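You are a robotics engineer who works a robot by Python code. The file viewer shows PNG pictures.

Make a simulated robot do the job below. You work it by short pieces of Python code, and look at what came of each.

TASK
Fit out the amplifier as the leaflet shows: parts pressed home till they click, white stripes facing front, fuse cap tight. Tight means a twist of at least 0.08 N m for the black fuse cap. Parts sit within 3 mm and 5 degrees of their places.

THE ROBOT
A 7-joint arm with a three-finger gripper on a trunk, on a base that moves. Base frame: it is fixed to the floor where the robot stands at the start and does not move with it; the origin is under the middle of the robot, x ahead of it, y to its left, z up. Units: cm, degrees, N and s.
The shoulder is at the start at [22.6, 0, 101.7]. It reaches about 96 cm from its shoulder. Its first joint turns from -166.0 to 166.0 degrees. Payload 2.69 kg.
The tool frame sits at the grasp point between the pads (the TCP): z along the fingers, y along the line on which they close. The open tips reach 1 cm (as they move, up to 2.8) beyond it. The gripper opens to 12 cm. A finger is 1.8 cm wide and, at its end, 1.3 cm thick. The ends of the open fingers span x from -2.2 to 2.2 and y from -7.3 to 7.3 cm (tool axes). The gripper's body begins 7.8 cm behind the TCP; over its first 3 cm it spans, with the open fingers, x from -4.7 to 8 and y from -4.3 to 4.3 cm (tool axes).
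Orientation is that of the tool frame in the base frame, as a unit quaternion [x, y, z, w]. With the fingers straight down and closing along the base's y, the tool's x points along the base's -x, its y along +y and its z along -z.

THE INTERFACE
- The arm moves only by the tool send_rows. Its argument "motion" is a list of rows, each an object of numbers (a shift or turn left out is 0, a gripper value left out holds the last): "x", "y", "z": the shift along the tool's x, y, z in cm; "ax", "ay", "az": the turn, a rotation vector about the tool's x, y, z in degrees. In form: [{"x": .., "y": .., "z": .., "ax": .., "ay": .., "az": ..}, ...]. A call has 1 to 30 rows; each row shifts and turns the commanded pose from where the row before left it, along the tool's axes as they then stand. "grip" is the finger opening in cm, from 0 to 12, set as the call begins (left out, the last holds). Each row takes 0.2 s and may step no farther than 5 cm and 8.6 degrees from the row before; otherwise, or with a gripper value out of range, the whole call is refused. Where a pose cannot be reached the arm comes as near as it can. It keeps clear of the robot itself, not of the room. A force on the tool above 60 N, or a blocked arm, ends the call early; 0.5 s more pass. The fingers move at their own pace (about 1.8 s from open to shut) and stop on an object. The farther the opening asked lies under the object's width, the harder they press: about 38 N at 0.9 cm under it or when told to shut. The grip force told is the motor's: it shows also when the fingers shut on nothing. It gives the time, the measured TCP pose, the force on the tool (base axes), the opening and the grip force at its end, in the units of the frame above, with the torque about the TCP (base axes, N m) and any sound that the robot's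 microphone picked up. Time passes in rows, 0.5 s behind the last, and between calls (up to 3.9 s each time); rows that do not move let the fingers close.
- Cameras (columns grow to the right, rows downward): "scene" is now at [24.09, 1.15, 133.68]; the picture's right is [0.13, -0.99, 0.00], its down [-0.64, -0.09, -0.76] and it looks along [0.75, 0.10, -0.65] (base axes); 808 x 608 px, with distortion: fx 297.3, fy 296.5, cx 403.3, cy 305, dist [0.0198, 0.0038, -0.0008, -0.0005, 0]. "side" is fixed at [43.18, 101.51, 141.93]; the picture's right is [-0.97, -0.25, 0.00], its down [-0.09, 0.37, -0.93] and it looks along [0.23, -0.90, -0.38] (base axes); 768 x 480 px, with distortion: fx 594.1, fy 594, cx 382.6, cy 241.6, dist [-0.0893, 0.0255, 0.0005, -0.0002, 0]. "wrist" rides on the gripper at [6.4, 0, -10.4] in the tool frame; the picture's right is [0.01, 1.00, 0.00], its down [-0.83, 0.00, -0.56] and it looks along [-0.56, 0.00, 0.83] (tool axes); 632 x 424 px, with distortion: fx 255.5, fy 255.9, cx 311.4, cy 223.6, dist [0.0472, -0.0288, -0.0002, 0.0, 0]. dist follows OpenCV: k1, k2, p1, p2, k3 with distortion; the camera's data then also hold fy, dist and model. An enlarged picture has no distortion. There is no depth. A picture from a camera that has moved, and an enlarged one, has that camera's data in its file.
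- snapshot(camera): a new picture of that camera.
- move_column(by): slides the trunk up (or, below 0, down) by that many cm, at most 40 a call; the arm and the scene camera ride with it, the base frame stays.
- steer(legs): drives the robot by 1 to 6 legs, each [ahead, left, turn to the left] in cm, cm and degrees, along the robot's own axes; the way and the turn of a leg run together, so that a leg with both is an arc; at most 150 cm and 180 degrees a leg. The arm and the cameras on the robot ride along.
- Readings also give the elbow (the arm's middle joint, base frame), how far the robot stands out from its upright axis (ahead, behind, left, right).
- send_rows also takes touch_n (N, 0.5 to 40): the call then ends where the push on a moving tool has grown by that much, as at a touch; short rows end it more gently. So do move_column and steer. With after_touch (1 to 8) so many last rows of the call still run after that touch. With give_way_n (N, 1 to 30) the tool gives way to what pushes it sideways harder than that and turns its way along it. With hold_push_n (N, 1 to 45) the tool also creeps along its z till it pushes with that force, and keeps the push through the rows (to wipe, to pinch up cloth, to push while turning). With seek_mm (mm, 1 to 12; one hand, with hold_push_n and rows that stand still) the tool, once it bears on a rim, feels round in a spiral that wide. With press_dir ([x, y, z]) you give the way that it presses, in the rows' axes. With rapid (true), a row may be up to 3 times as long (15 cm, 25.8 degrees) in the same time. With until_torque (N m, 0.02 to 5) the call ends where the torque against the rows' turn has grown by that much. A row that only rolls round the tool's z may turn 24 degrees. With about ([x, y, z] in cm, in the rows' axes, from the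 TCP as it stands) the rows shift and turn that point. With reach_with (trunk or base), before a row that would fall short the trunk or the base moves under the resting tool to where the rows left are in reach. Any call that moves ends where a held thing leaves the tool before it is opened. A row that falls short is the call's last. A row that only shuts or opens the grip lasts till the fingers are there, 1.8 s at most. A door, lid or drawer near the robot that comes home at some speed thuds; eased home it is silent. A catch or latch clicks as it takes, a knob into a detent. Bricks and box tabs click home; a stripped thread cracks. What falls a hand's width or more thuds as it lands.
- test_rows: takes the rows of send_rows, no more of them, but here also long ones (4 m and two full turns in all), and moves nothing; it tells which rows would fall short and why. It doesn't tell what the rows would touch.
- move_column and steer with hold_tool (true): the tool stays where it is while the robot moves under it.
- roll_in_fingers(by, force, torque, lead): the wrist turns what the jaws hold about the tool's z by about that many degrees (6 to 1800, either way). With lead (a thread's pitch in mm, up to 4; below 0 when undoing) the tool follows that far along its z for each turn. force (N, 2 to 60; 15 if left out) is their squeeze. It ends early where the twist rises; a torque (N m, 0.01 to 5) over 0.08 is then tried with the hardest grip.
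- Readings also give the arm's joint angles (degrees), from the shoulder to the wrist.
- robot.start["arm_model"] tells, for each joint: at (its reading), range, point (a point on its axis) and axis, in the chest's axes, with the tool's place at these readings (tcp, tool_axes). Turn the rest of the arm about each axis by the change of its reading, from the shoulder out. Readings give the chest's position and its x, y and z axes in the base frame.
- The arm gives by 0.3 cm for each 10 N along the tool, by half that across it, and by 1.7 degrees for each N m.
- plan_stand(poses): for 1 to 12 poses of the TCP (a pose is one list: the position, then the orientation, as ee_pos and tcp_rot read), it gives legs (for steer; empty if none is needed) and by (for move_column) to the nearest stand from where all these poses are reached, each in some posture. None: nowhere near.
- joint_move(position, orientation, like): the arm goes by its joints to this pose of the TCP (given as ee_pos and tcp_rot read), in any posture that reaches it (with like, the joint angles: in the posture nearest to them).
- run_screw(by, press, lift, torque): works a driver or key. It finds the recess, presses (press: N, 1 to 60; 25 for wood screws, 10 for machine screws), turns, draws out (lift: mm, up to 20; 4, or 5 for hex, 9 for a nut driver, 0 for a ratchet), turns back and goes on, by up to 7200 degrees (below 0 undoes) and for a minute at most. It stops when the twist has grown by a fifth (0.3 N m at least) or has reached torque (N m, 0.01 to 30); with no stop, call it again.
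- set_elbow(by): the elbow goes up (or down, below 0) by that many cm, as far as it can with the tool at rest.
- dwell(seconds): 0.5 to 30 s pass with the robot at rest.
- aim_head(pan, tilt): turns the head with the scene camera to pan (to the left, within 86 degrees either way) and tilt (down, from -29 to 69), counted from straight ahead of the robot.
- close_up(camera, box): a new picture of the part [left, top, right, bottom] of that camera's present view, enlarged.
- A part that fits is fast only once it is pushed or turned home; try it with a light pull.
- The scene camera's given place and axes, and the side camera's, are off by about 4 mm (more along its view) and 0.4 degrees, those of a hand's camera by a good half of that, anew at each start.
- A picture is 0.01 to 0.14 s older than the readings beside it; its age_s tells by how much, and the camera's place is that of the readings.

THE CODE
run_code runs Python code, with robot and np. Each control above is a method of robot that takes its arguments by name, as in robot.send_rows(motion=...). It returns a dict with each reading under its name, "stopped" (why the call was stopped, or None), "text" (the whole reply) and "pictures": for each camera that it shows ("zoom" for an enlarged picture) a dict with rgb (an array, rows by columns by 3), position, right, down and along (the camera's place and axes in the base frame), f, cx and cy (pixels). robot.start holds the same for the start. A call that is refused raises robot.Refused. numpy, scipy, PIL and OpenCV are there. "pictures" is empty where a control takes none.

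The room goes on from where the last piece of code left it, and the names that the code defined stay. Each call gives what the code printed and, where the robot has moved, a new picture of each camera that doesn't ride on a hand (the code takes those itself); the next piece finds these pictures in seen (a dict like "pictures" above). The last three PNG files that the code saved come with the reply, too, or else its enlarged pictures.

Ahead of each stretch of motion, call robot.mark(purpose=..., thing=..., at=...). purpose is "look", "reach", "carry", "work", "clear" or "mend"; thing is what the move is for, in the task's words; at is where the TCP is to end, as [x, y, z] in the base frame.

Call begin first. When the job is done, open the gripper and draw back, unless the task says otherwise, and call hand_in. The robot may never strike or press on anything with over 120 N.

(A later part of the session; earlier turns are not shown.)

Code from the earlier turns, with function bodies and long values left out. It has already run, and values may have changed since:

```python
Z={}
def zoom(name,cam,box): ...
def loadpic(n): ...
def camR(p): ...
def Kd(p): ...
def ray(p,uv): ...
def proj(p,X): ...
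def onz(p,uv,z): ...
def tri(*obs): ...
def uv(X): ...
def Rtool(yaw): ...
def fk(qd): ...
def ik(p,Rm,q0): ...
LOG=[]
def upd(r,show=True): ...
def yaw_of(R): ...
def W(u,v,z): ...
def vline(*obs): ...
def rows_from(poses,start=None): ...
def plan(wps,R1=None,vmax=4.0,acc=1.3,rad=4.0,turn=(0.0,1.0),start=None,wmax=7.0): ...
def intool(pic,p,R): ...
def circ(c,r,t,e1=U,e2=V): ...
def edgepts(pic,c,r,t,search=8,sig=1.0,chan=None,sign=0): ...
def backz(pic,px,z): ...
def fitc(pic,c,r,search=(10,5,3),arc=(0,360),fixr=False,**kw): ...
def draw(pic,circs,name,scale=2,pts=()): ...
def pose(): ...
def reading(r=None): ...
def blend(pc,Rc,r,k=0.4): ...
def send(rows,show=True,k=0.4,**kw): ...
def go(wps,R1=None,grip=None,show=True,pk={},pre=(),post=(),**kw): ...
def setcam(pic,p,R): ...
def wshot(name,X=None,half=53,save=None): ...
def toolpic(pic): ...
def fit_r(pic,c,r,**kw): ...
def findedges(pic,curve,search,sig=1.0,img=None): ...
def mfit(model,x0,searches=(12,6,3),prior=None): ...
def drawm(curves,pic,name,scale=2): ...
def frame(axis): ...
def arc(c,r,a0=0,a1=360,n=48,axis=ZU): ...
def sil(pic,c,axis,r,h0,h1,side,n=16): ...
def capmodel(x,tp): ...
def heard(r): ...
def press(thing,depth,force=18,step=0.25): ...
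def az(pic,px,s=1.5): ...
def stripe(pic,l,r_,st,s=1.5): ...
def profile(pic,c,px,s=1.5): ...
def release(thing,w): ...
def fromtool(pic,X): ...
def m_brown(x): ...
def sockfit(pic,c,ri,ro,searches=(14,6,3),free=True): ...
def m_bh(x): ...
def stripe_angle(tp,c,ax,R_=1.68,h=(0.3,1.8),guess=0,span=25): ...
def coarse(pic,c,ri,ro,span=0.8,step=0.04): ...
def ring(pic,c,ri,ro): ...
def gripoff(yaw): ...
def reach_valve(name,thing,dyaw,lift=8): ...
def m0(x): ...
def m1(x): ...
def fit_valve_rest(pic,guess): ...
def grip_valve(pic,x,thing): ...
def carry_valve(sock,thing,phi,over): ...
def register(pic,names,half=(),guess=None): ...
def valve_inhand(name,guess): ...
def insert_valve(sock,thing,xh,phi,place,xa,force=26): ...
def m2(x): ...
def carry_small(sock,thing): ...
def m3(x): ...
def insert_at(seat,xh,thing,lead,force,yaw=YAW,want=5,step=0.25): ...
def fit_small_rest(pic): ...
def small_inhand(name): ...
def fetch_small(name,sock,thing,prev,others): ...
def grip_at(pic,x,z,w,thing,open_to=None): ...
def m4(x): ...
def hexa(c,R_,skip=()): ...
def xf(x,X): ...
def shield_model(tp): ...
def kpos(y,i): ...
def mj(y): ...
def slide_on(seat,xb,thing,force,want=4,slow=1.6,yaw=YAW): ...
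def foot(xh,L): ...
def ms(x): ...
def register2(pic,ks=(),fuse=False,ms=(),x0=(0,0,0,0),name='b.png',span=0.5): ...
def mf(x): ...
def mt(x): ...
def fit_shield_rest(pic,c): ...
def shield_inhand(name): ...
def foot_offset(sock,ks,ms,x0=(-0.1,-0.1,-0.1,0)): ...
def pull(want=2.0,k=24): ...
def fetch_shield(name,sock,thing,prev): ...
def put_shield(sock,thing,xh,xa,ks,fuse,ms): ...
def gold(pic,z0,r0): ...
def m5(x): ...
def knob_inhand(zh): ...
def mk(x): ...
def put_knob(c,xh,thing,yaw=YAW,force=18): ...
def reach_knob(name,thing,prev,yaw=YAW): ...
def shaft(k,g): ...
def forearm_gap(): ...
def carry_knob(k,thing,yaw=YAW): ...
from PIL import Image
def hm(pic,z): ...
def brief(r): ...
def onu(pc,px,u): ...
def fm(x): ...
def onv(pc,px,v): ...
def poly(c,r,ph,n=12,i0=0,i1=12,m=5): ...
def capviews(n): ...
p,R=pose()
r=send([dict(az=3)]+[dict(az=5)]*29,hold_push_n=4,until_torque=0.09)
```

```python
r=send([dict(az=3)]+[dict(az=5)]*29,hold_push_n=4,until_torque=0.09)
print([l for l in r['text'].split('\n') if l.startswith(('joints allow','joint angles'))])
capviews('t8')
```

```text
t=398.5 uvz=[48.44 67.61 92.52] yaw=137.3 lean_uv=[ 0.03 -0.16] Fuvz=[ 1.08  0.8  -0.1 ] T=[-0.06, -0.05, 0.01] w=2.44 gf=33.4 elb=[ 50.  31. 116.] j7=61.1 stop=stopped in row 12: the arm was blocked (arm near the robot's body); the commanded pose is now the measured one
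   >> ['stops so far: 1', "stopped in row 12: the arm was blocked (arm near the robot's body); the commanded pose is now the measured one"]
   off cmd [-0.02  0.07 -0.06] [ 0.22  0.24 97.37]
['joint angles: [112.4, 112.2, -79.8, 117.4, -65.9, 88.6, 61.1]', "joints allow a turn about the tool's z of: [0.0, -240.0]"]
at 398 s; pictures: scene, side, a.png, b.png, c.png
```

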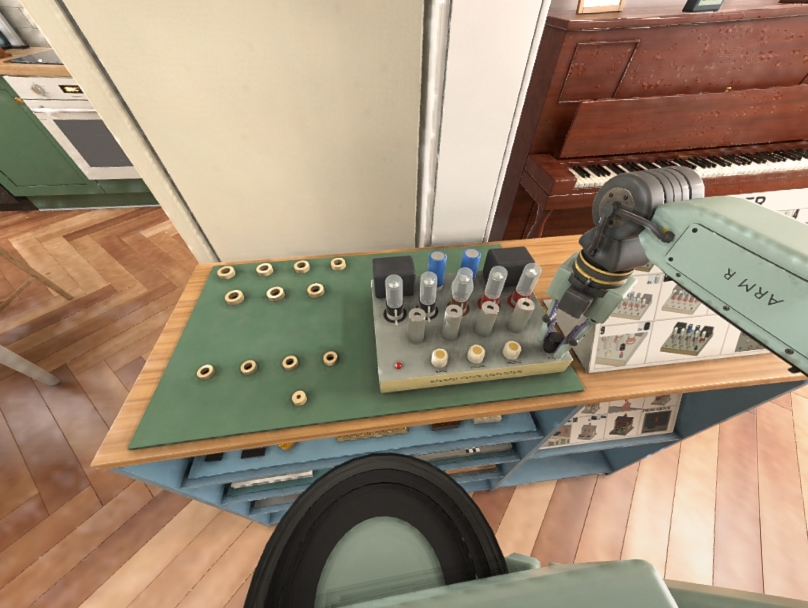

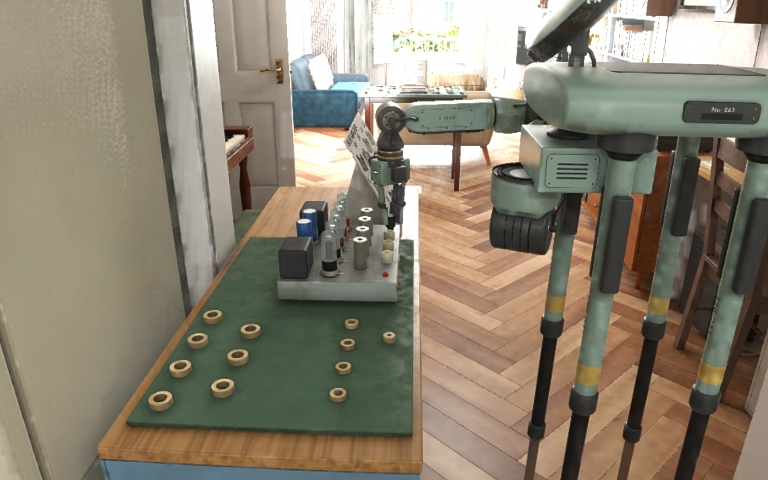

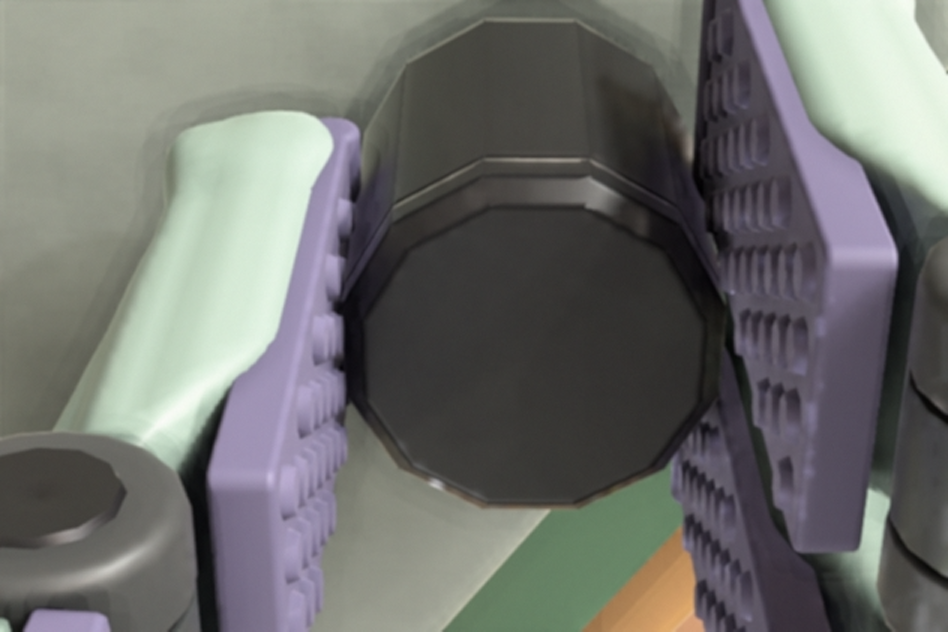

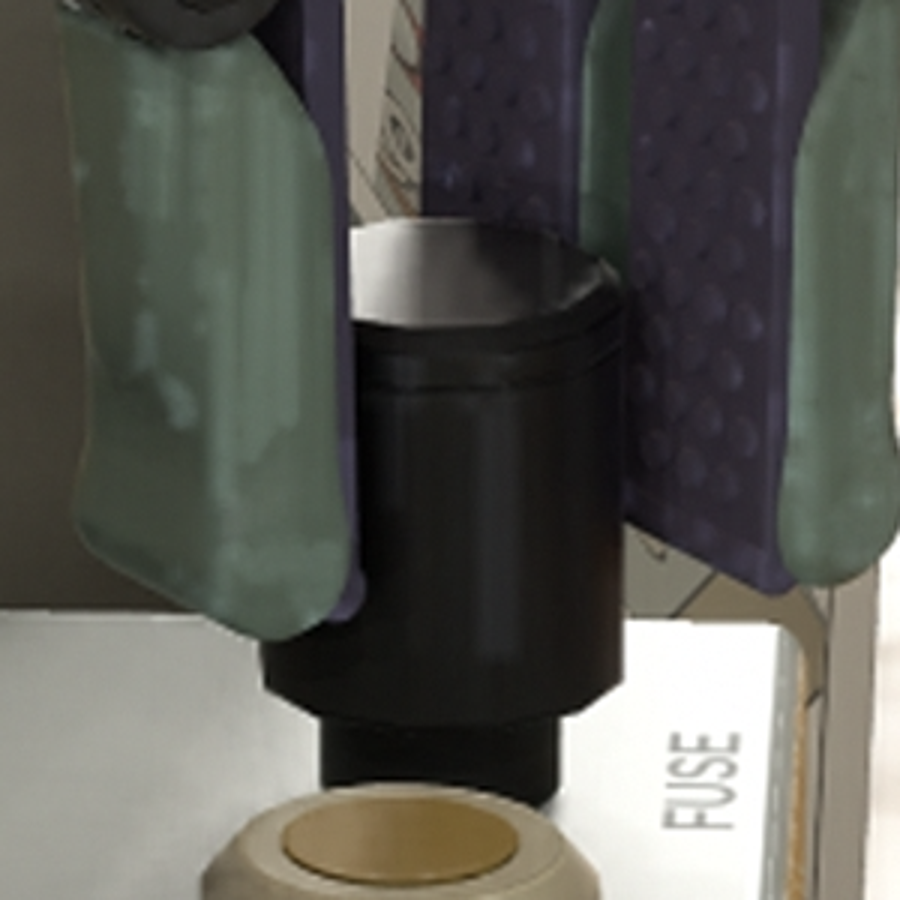

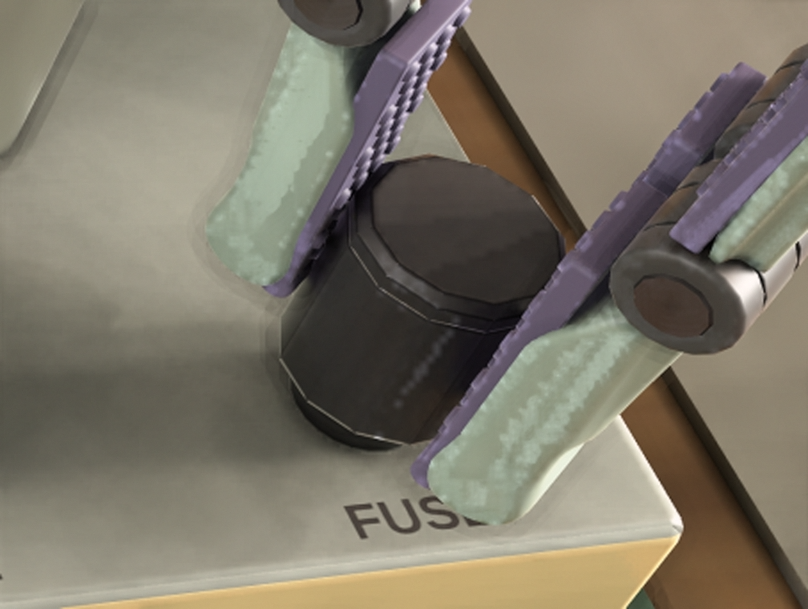

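```python
for l in LOG[-14:]:
    print(l['time_s'],l['joint angles'],np.round(uv(np.array(l['elbow'])),1),l['trunk travel left (down, up)'],l['chest position'],l['chest axes'][2],l['robot x, y, heading'],l.get("joints allow a turn about the tool's z of"))
print(LOG[-1]['text'])
zoom('el_sd','side',[450,50,650,260]); Image.fromarray(Z['el_sd']['rgb']).save('a.png')
print(robot.start['text'][:3000])
```

```text
355.4 [108.8, 98.6, -71.7, 117.1, -73.8, 102.2, -167.0] [ 52.1  32.8 108.4] [-59.4, 1.9] [33.44, -11.33, 101.74] [0.0, 0.0, 1.0] [21.35, -13.91, 11.8] [100.0, 0.0]
359.4 [112.5, 111.6, -79.2, 117.4, -66.2, 89.2, -9.3] [ 49.9  31.4 115.8] [-59.4, 1.9] [33.4, -11.4, 101.73] [-0.0001, 0.0001, 1.0] [21.35, -13.91, 11.8] [0.0, -170.0]
365.4 [112.5, 111.9, -79.5, 117.1, -65.7, 88.9, 154.9] [ 49.7  31.2 115.6] [-59.4, 1.9] [33.37, -11.39, 101.71] [-0.0001, 0.0, 1.0] [21.35, -13.91, 11.8] [0.0, -330.0]
366.7 [112.4, 111.1, -79.0, 117.1, -66.2, 89.6, 167.6] [ 50.   31.3 115.6] [-59.4, 1.9] [33.37, -11.39, 101.69] [-0.0002, 0.0, 1.0] [21.35, -13.91, 11.8] [0.0, -340.0]
367.9 [112.4, 111.2, -79.0, 117.1, -66.1, 89.6, 167.6] [ 50.   31.3 115.6] [-59.4, 1.9] [33.38, -11.39, 101.68] [0.0, 0.0, 1.0] [21.35, -13.91, 11.8] [0.0, -340.0]
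371.4 [110.2, 102.0, -74.0, 117.2, -71.7, 98.2, -128.9] [ 52.   31.7 109.9] [-59.4, 1.9] [33.52, -11.44, 101.55] [0.0, 0.0, 1.0] [21.35, -13.91, 11.8] [70.0, -40.0]
372.3 [110.1, 102.1, -74.1, 117.2, -71.8, 98.3, -128.8] [ 52.   31.7 109.9] [-59.4, 1.9] [33.51, -11.45, 101.55] [-0.0001, -0.0001, 1.0] [21.35, -13.92, 11.8] [70.0, -40.0]
378.8 [112.5, 111.5, -79.4, 117.3, -65.9, 88.9, 44.5] [ 49.6  31.3 115.5] [-59.4, 1.9] [33.5, -11.43, 101.59] [-0.0003, 0.0001, 1.0] [21.36, -13.91, 11.8] [0.0, -220.0]
384.0 [112.7, 112.8, -80.1, 117.5, -65.7, 87.8, 162.5] [ 49.5  31.4 116. ] [-59.4, 1.9] [33.48, -11.43, 101.52] [-0.0004, 0.0002, 1.0] [21.35, -13.91, 11.8] [0.0, -340.0]
384.9 [112.8, 112.8, -80.0, 117.6, -65.7, 87.7, 162.7] [ 49.7  31.3 116.1] [-59.3, 2.0] [33.51, -11.44, 101.51] [0.0, 0.0, 1.0] [21.35, -13.91, 11.8] [0.0, -340.0]
388.3 [110.1, 102.1, -74.2, 117.2, -71.8, 98.1, -134.2] [ 51.7  32.2 109.6] [-59.3, 2.0] [33.43, -11.4, 101.37] [0.0, -0.0001, 1.0] [21.35, -13.91, 11.8] [70.0, -40.0]
389.2 [110.1, 102.1, -74.2, 117.2, -71.8, 98.1, -133.9] [ 51.8  32.  110. ] [-59.3, 2.0] [33.43, -11.41, 101.37] [-0.0001, -0.0001, 1.0] [21.35, -13.91, 11.8] [70.0, -40.0]
395.6 [112.3, 112.0, -80.0, 117.5, -66.1, 88.6, 10.5] [ 49.8  31.  115.8] [-59.3, 2.0] [33.4, -11.43, 101.69] [-0.0005, 0.0, 1.0] [21.35, -13.91, 11.8] [0.0, -190.0]
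398.5 [112.4, 112.2, -79.8, 117.4, -65.9, 88.6, 61.1] [ 49.5  31.4 115.8] [-59.2, 2.1] [33.41, -11.45, 101.36] [-0.0001, 0.0, 1.0] [21.36, -13.91, 11.8] [0.0, -240.0]
time_s: 398.5
ee_pos: [75.79, -34.25, 92.52]
tcp_rot: [0.932, -0.364, -0.001, 0.001]
contact_force: [1.0, -0.9, -0.1]
torque: [-0.06, -0.05, 0.01]
grip_width: 2.44
grasp_force: 33.4
joint angles: [112.4, 112.2, -79.8, 117.4, -65.9, 88.6, 61.1]
elbow: [40.52, -42.39, 115.79]
joints allow a turn about the tool's z of: [0.0, -240.0]
trunk travel left (down, up): [-59.2, 2.1]
robot x, y, heading: [21.36, -13.91, 11.8]
stands out: [55.4, 30.6, 30.6, 39.5]
chest position: [33.41, -11.45, 101.36]
chest axes: [[0.9786, 0.2059, 0.0001], [-0.2059, 0.9786, 0.0], [-0.0001, 0.0, 1.0]]
head pan, tilt: [-8.0, 47.9]
stops so far: 1
stopped in row 12: the arm was blocked (arm near the robot's body); the commanded pose is now the measured one
time_s: 0.0
ee_pos: [42.92, 24.04, 107.71]
tcp_rot: [0.001, 1.0, 0.001, 0.0]
contact_force: [-0.1, 0.1, -0.5]
torque: [0.0, -0.01, 0.03]
grip_width: 12.02
grasp_force: 0.1
joint angles: [19.1, 113.8, -52.7, 117.8, -49.8, 107.6, -66.7]
elbow: [53.93, -7.63, 118.32]
trunk travel left (down, up): [-59.4, 1.9]
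robot x, y, heading: [0.23, 0.3, -0.1]
stands out: [61.5, 30.6, 32.3, 30.6]
chest position: [12.49, 0.0, 101.61]
chest axes: [[1.0, 0.0, 0.0], [0.0, 1.0, 0.0], [0.0, 0.0, 1.0]]
head pan, tilt: [7.7, 40.4]
at 398 s; pictures: a.png
```

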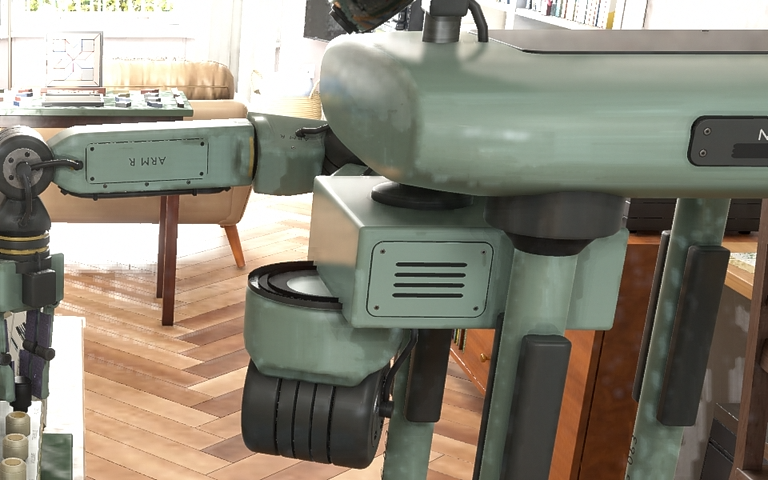

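```python
p,R=pose()
robot.mark(purpose='work',thing='fuse cap',at=list(p))
r=send([{}],grip=3.4)
r=send([dict(az=-10),dict(az=-23)]+[dict(az=-24)]*6+[dict(az=-23),dict(az=-10)])
r=send([{}],grip=1.5)
r=send([dict(az=3)]+[dict(az=5)]*14,hold_push_n=4,until_torque=0.09)
print([l for l in r['text'].split('\n') if l.startswith(('joints allow','joint angles'))])
capviews('t9')
```

```text
t=399.1 uvz=[48.43 67.61 92.52] yaw=137.3 lean_uv=[ 0.03 -0.16] Fuvz=[-0.29  0.06 -0.5 ] T=[-0.02, 0.01, -0.03] w=3.36 gf=0.1 elb=[ 50.  31. 116.] j7=61.1 stop=None
   >> ['mean force: [0.62, -0.25, -0.05]', 'stops so far: 1']
   off cmd [-0.01  0.    0.  ] [ 0.  0. -0.]
t=401.5 uvz=[48.33 67.56 92.42] yaw=-12.6 lean_uv=[ 0.11 -0.03] Fuvz=[-0.94 -0.12 -0.9 ] T=[0.0, -0.01, -0.02] w=3.36 gf=0.0 elb=[ 52.  32. 109.] j7=-144.8 stop=None
   >> ['stops so far: 1']
   off cmd [-0.11 -0.05 -0.1 ] [-0.05 -0.14  0.04]
t=402.2 uvz=[48.43 67.56 92.37] yaw=-12.6 lean_uv=[ 0.11 -0.03] Fuvz=[2.8  0.26 0.1 ] T=[-0.06, 0.04, 0.01] w=2.45 gf=30.8 elb=[ 52.  32. 109.] j7=-144.9 stop=None
   >> ['mean force: [0.16, -1.44, -0.11]', 'stops so far: 1']
   off cmd [ 0.04 -0.03 -0.11] [-0.03 -0.08  0.02]
t=405.6 uvz=[48.4  67.53 92.34] yaw=-85.4 lean_uv=[ 0.23 -0.12] Fuvz=[ 1.55 -2.96  5.8 ] T=[0.04, 0.0, 0.04] w=2.45 gf=33.7 elb=[ 51.  31. 114.] j7=-74.8 stop=None
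   >> ['stops so far: 1']
   off cmd [-0.01 -0.05 -0.1 ] [-0.15  0.01  0.26]
['joint angles: [111.8, 108.8, -78.3, 117.6, -68.1, 91.3, -74.8]', "joints allow a turn about the tool's z of: [10.0, -100.0]"]
at 406 s; pictures: scene, side, a.png, b.png, c.png
```

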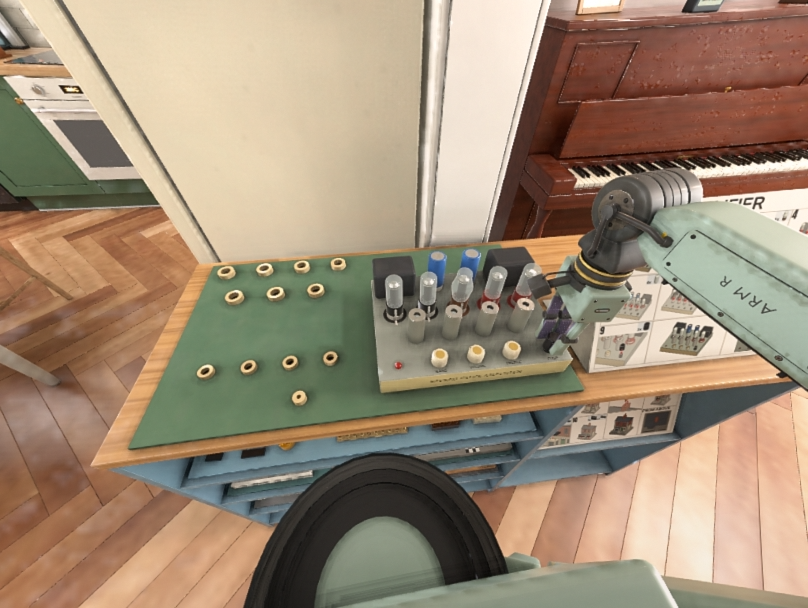

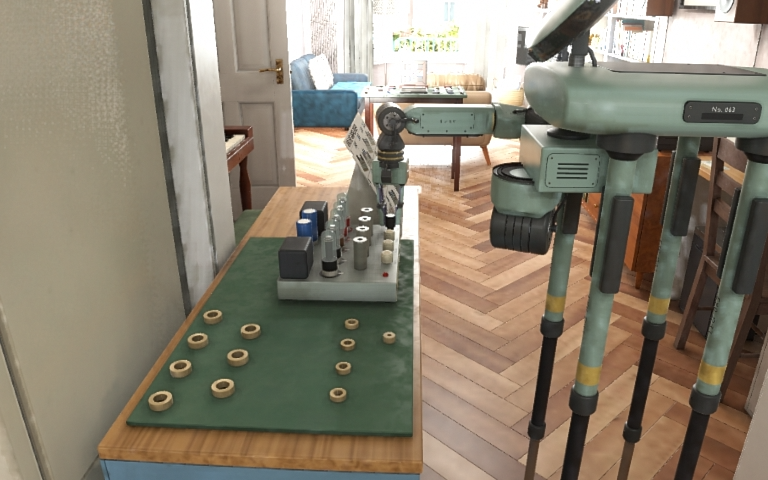

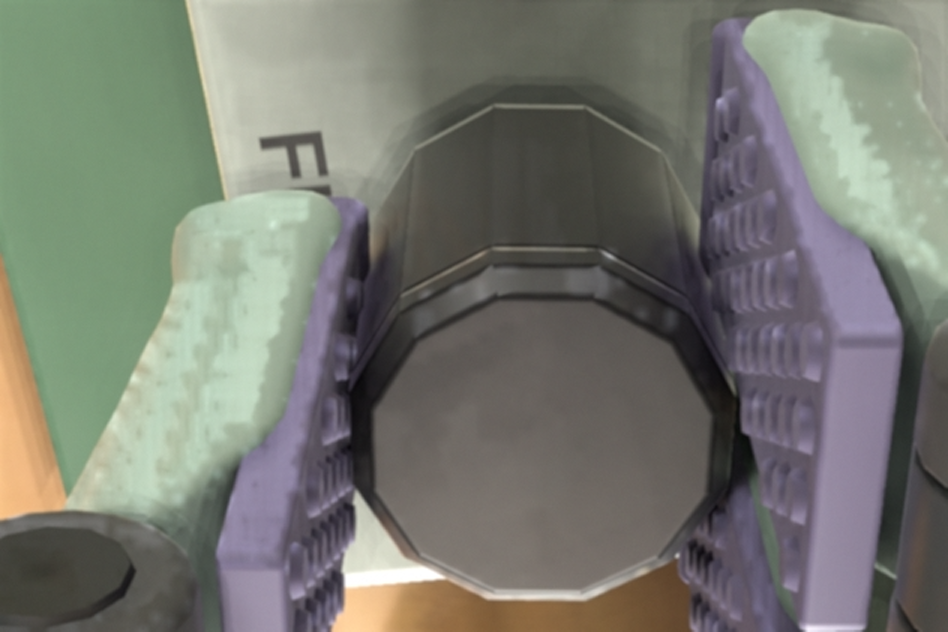

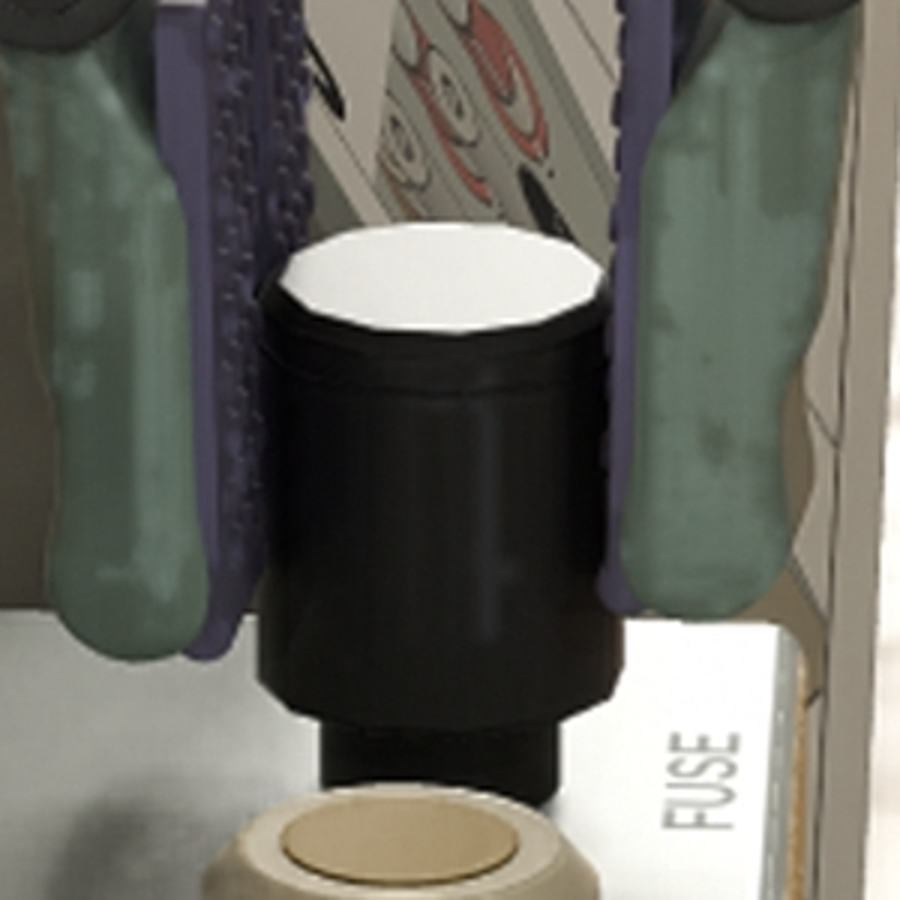

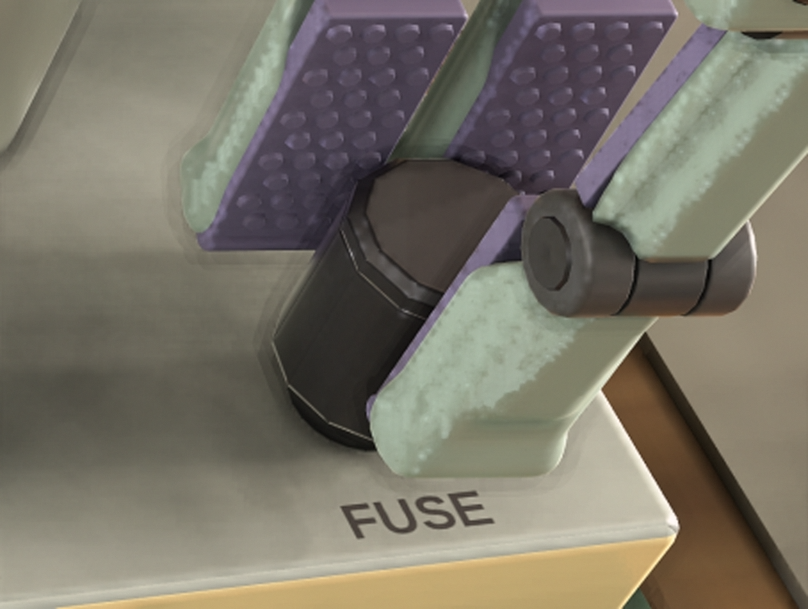

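```python
tot=906
def stroke(deg=90,lim=0.09,step=5):
    send([{}],grip=3.3,show=False)
    send([dict(az=-12,z=-0.06),dict(az=-22,z=-0.06),dict(az=-22),dict(az=-22),dict(az=-12)],show=False)
    r=send([{}],grip=1.5)
    n=int(deg/step)
    return send([dict(az=step)]*n,hold_push_n=4,until_torque=lim)
for i in range(3):
    r=stroke()
    if r['stopped'] or r['torque'][2]>0.06: break
print(i)
capviews('t10')
```

```text
t=408.9 uvz=[48.43 67.5  92.31] yaw=4.4 lean_uv=[ 0.32 -0.17] Fuvz=[ 3.29 -0.35 -0.7 ] T=[-0.04, 0.04, -0.01] w=2.43 gf=33.9 elb=[ 52.  33. 108.] j7=-161.0 stop=None
   >> ['mean force: [-0.1, -0.83, 0.09]', 'stops so far: 1']
   off cmd [ 0.04 -0.03 -0.11] [-0.19  0.02 -0.24]
t=413.0 uvz=[48.63 67.53 92.25] yaw=-85.5 lean_uv=[ 0.07 -0.09] Fuvz=[ 2.67 -3.49  6.  ] T=[0.01, -0.05, 0.05] w=2.43 gf=33.6 elb=[ 51.  31. 113.] j7=-74.1 stop=None
   >> ['stops so far: 1']
   off cmd [ 0.22  0.01 -0.13] [ 0.15 -0.01 -0.04]
t=416.5 uvz=[48.42 67.6  92.25] yaw=4.2 lean_uv=[ 0.09 -0.13] Fuvz=[ 1.2  -0.14  0.9 ] T=[-0.05, -0.03, 0.0] w=2.41 gf=30.4 elb=[ 52.  32. 109.] j7=-161.5 stop=None
   >> ['mean force: [0.52, -0.62, -0.01]', 'stops so far: 1']
   off cmd [-0.07  0.05 -0.1 ] [-0.05 -0.01 -0.1 ]
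t=420.1 uvz=[48.47 67.45 92.25] yaw=-66.2 lean_uv=[ 0.08 -0.08] Fuvz=[ 0.47  0.31 -0.8 ] T=[0.02, 0.0, -0.07] w=2.41 gf=30.4 elb=[ 51.  31. 113.] j7=-93.6 stop=stopped in row 15: the torque grew by the amount asked; the commanded pose is now the measured one
   >> ['stops so far: 1', 'stopped in row 15: the torque grew by the amount asked; the commanded pose is now the measured one']
   off cmd [ 0.01 -0.12 -0.06] [ 0.02 -0.02 19.53]
1
at 420 s; pictures: scene, side, a.png, b.png, c.png
```

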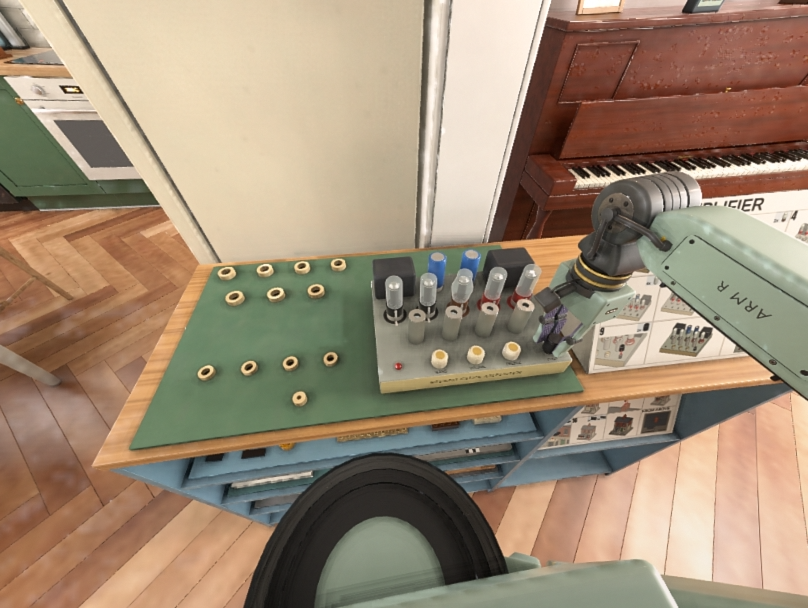

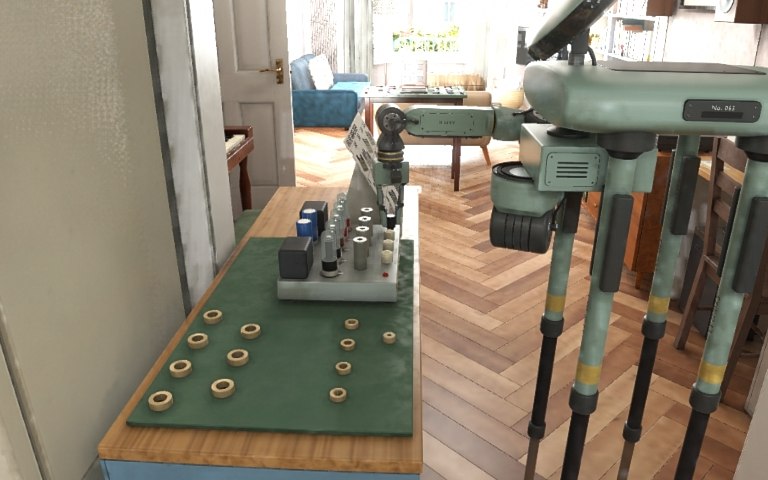

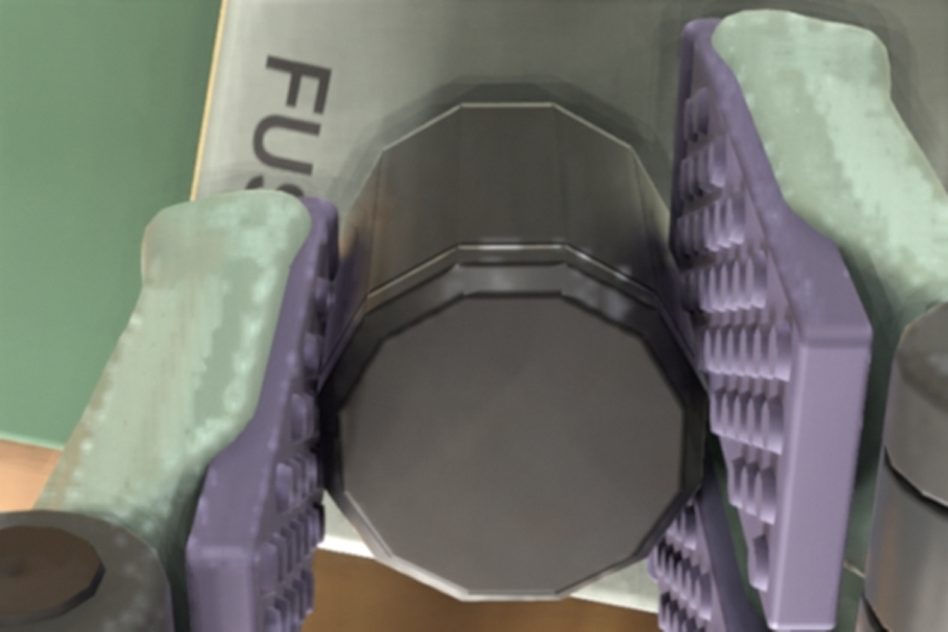

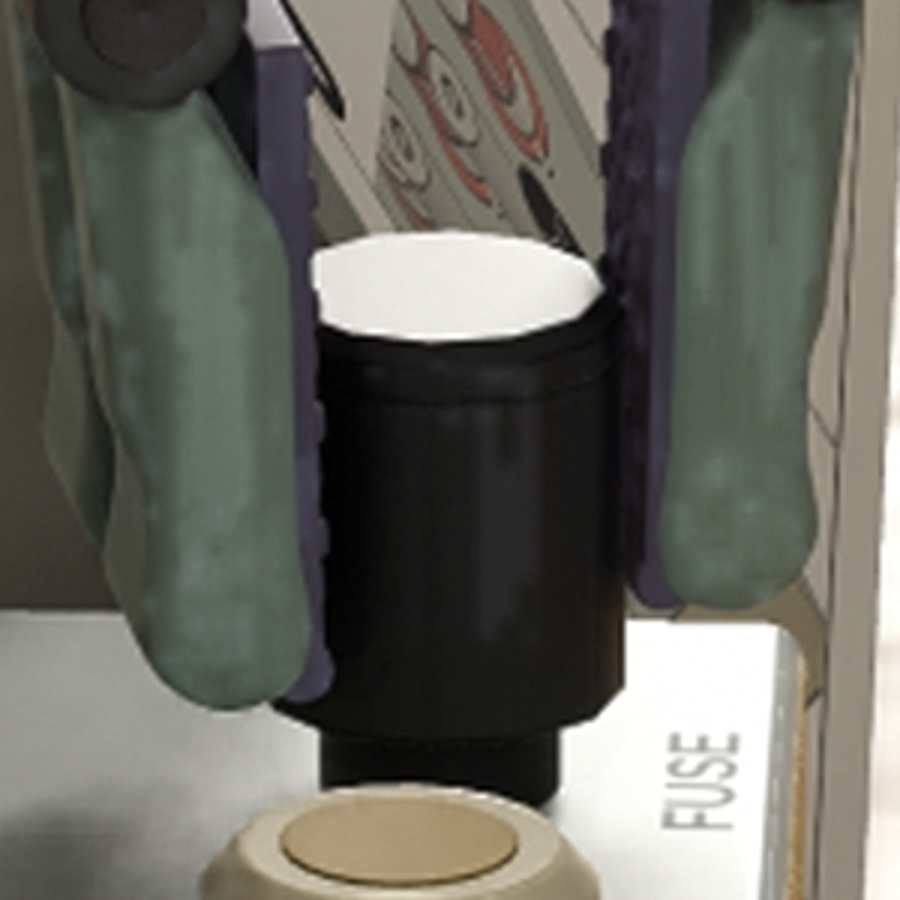

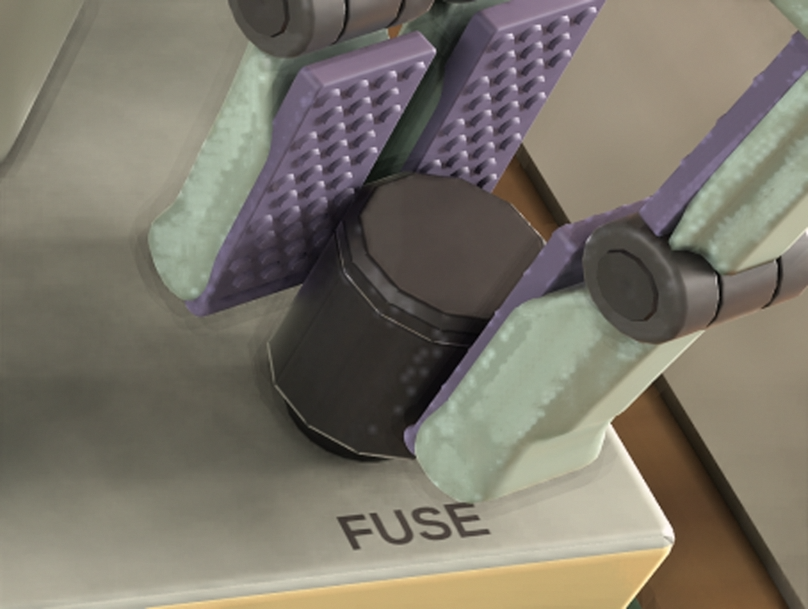

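```python
p,R=pose()
robot.mark(purpose='work',thing='fuse cap',at=list(p))
hist=[]; step=0.25; acc=0
for i in range(8):
    r=send([dict(az=step)],show=False); acc+=step
    Tz=r['torque'][2]; hist.append((round(acc,2),Tz,round(r['joint angles'][6],1),r['contact_force'],heard(r)))
    print(hist[-1])
    if Tz>=0.12: break
    if len(hist)>1 and Tz>0.02:
        sl=max((Tz-hist[-2][1])/step,0.02); step=float(np.clip((0.14-Tz)/sl,0.15,1.5))
brief(r)
```

```text
(0.25, -0.1, -93.7, [0.5, -1.1, 0.1], [])
(0.5, -0.05, -93.6, [-3.5, -1.3, 0.6], [])
(0.75, 0.09, -93.3, [-1.7, -0.3, 1.6], [])
(0.9, 0.1, -93.3, [-0.9, -0.6, 1.6], [])
(1.5, 0.08, -92.8, [-3.7, 0.5, -0.2], [])
(3.0, 0.1, -91.5, [-4.1, -0.1, 0.1], [])
(4.5, 0.11, -89.8, [-3.1, -1.1, 0.5], [])
(6.0, 0.12, -88.6, [-4.3, -1.1, 0.7], [])
t=423.5 uvz=[48.47 67.46 92.26] yaw=-71.4 lean_uv=[-0.01 -0.32] Fuvz=[ 0.24 -4.43  0.7 ] T=[0.01, -0.02, 0.12] w=2.41 gf=37.3 elb=[ 51.  32. 113.] j7=-88.6 stop=None
   >> ['stops so far: 1']
at 423 s; pictures: scene, side
```

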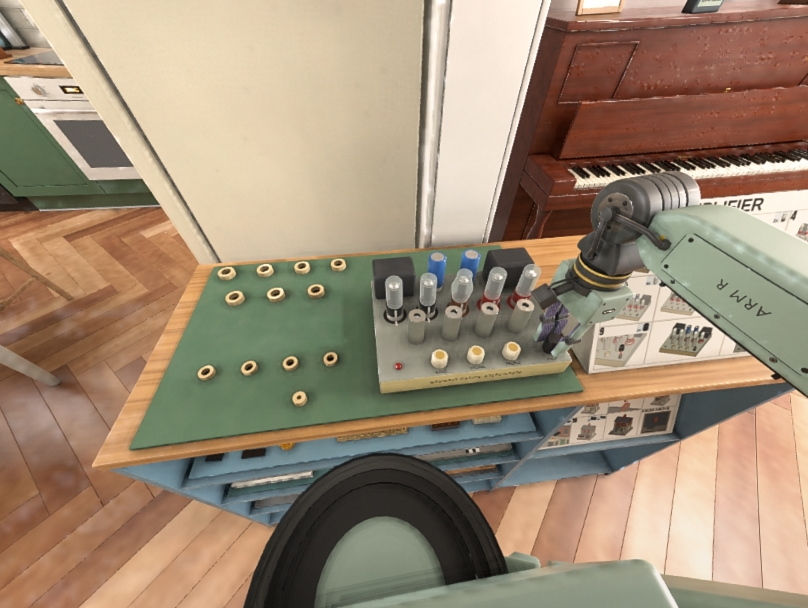

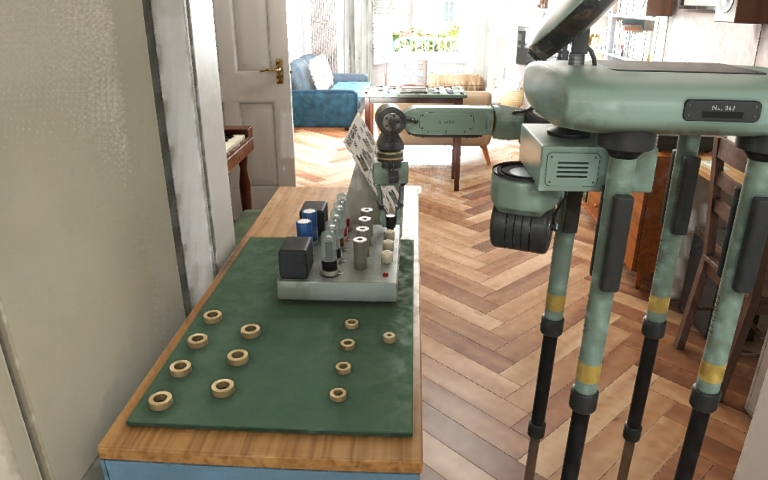

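```python
r=send([dict(az=1.5)]*3,until_torque=0.05)
Ts=[r['torque'][2]]
for i in range(2):
    d=robot.dwell(seconds=0.5); upd(d,False); Ts.append(d['torque'][2])
print(Ts, heard(r))
capviews('t11')
```

```text
t=424.3 uvz=[48.47 67.45 92.25] yaw=-76.0 lean_uv=[ 0.06 -0.25] Fuvz=[-0.22 -0.57  1.4 ] T=[-0.04, -0.01, 0.14] w=2.41 gf=37.8 elb=[ 51.  31. 114.] j7=-84.3 stop=None
   >> ['stops so far: 1']
   off cmd [-0.   -0.01 -0.01] [-0.08 -0.07 -0.01]
[0.14, 0.13, 0.13] []
at 425 s; pictures: scene, side, a.png, b.png, c.png
```

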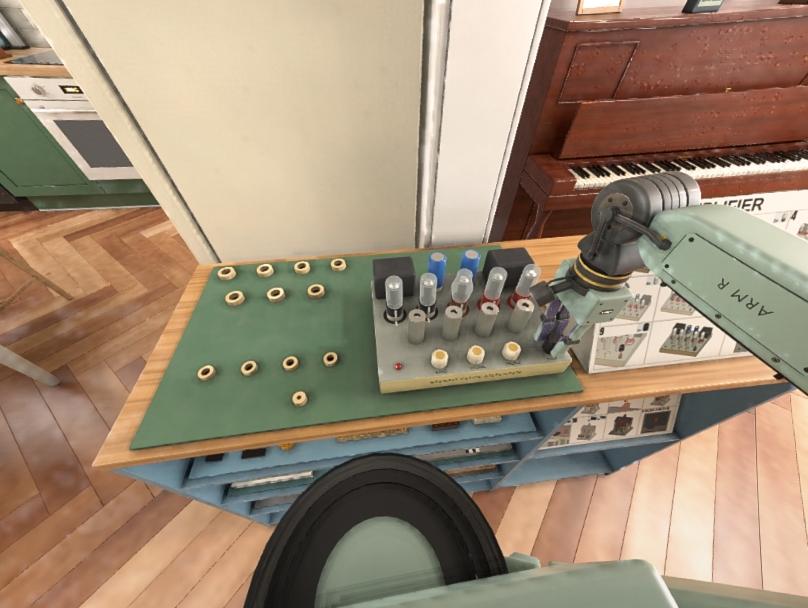

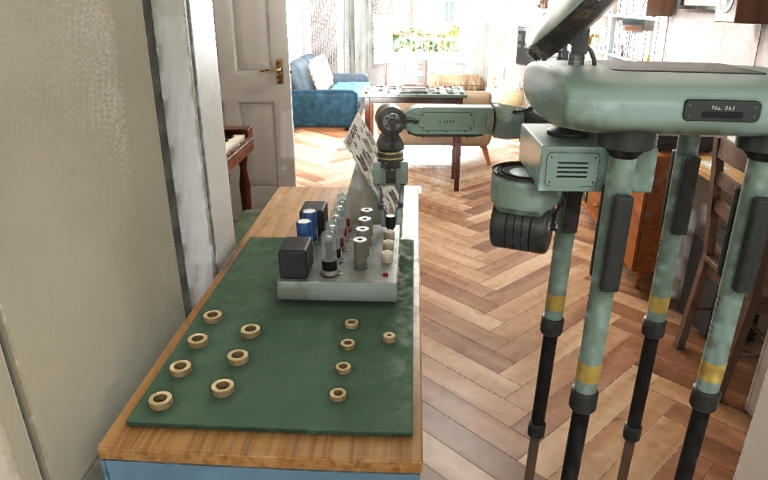

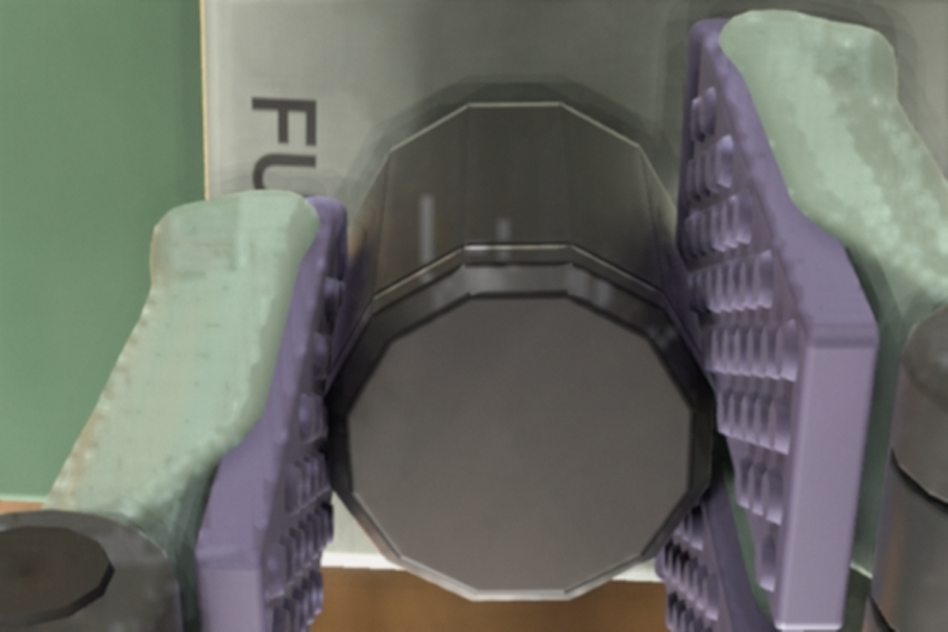

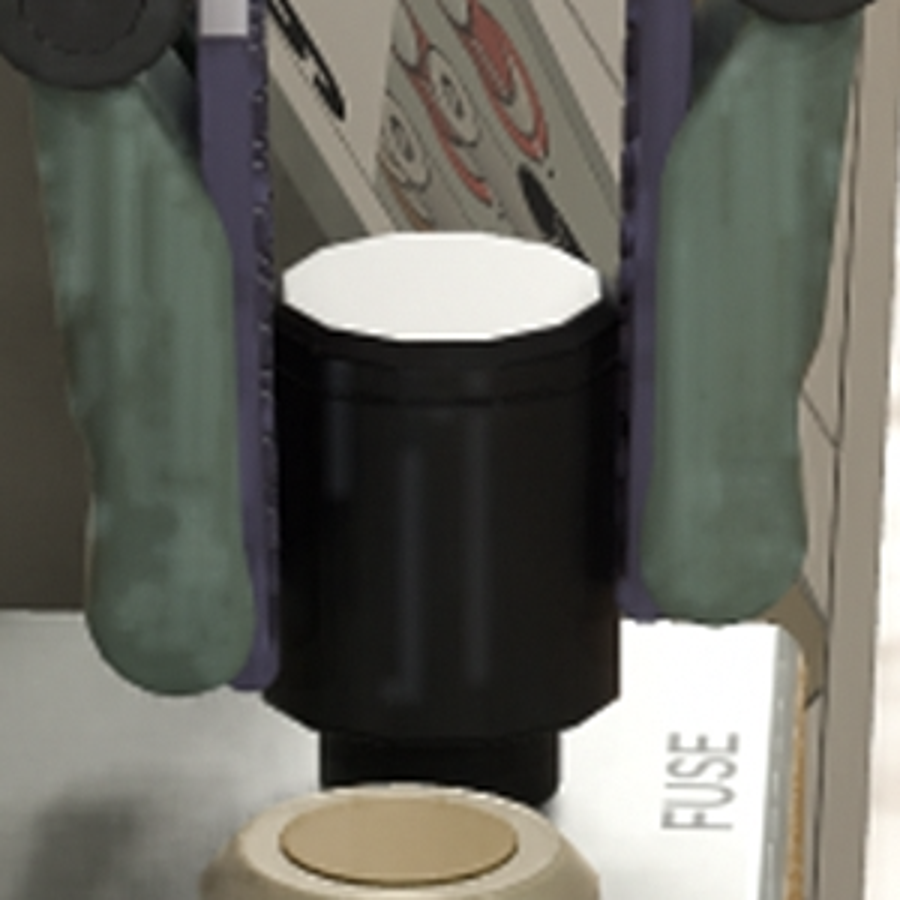

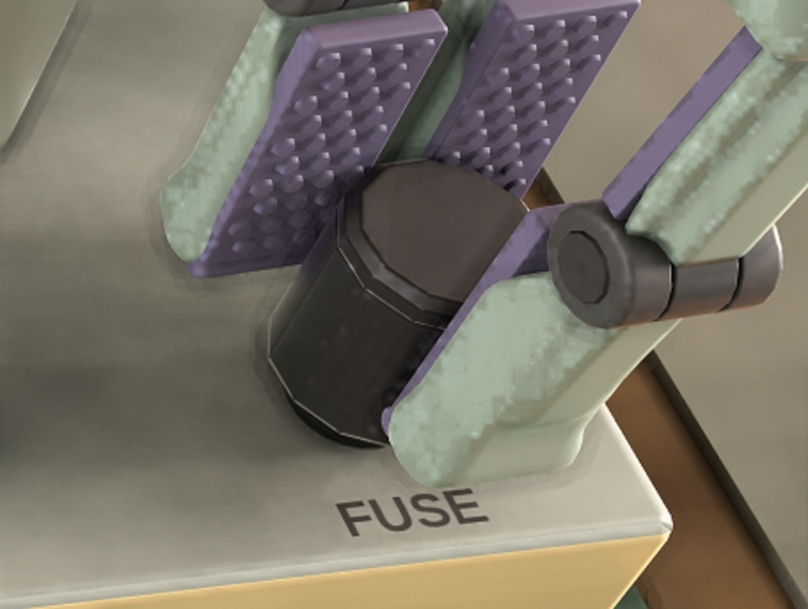

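```python
release('fuse cap',3.6)
p,R=pose(); u0=uv(p)
end=W(46.5,62.5,106)
robot.mark(purpose='clear',thing='fuse cap',at=list(end))
rows=rows_from([(W(u0[0],u0[1],u0[2]+z_),R) for z_ in (0.6,1.8,3.4)])
poses=[]
for t_ in np.linspace(0,1,11)[1:]:
    s_=t_*t_*(3-2*t_); e_=1-(1-t_)**1.6
    poses.append((W(u0[0]+(46.5-u0[0])*s_,u0[1]+(62.5-u0[1])*s_,u0[2]+3.4+(106-u0[2]-3.4)*e_),Rtool(-76+(56)*s_)))
rows=rows_from([(W(u0[0],u0[1],u0[2]+z_),R) for z_ in (0.6,1.8,3.4)]+poses)
print(max(np.linalg.norm([w_['ax'],w_['ay'],w_['az']]) for w_ in rows))
t=robot.test_rows(motion=rows); print(t['text'])
if 'every row' in t['text'] and max(np.linalg.norm([w_['ax'],w_['ay'],w_['az']]) for w_ in rows)<8.6:
    r=send(rows)
    zoom('fin_sc','scene',[365,235,595,408]); Image.fromarray(Z['fin_sc']['rgb']).save('a.png')
    zoom('fin_sd','side',[265,185,425,305]); Image.fromarray(Z['fin_sd']['rgb']).save('b.png')
    s_=robot.snapshot(camera='wrist'); Image.fromarray(s_['pictures']['wrist']['rgb']).resize((1264,848)).save('c.png')
```

```text
t=425.8 uvz=[48.47 67.45 92.25] yaw=-76.0 lean_uv=[ 0.06 -0.25] Fuvz=[ 0.59 -0.12 -0.3 ] T=[0.01, 0.03, -0.06] w=3.63 gf=0.0 elb=[ 51.  31. 114.] j7=-84.1 stop=None
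   >> ['mean force: [-0.06, -0.03, -0.09]', 'stops so far: 1']
   off cmd [-0.   -0.01 -0.01] [-0.05 -0.04 -0.  ]
8.288000000000013
every row is in reach
t=428.8 uvz=[ 46.5   62.75 105.95] yaw=-20.4 lean_uv=[0.19 0.17] Fuvz=[-0.06  0.73 -0.3 ] T=[-0.02, 0.04, -0.04] w=3.63 gf=0.2 elb=[ 49.  29. 115.] j7=-138.7 stop=None
   >> ['stops so far: 1']
   off cmd [-0.    0.25 -0.05] [-0.15 -0.21 -0.39]
at 429 s; pictures: scene, side, a.png, b.png, c.png
```

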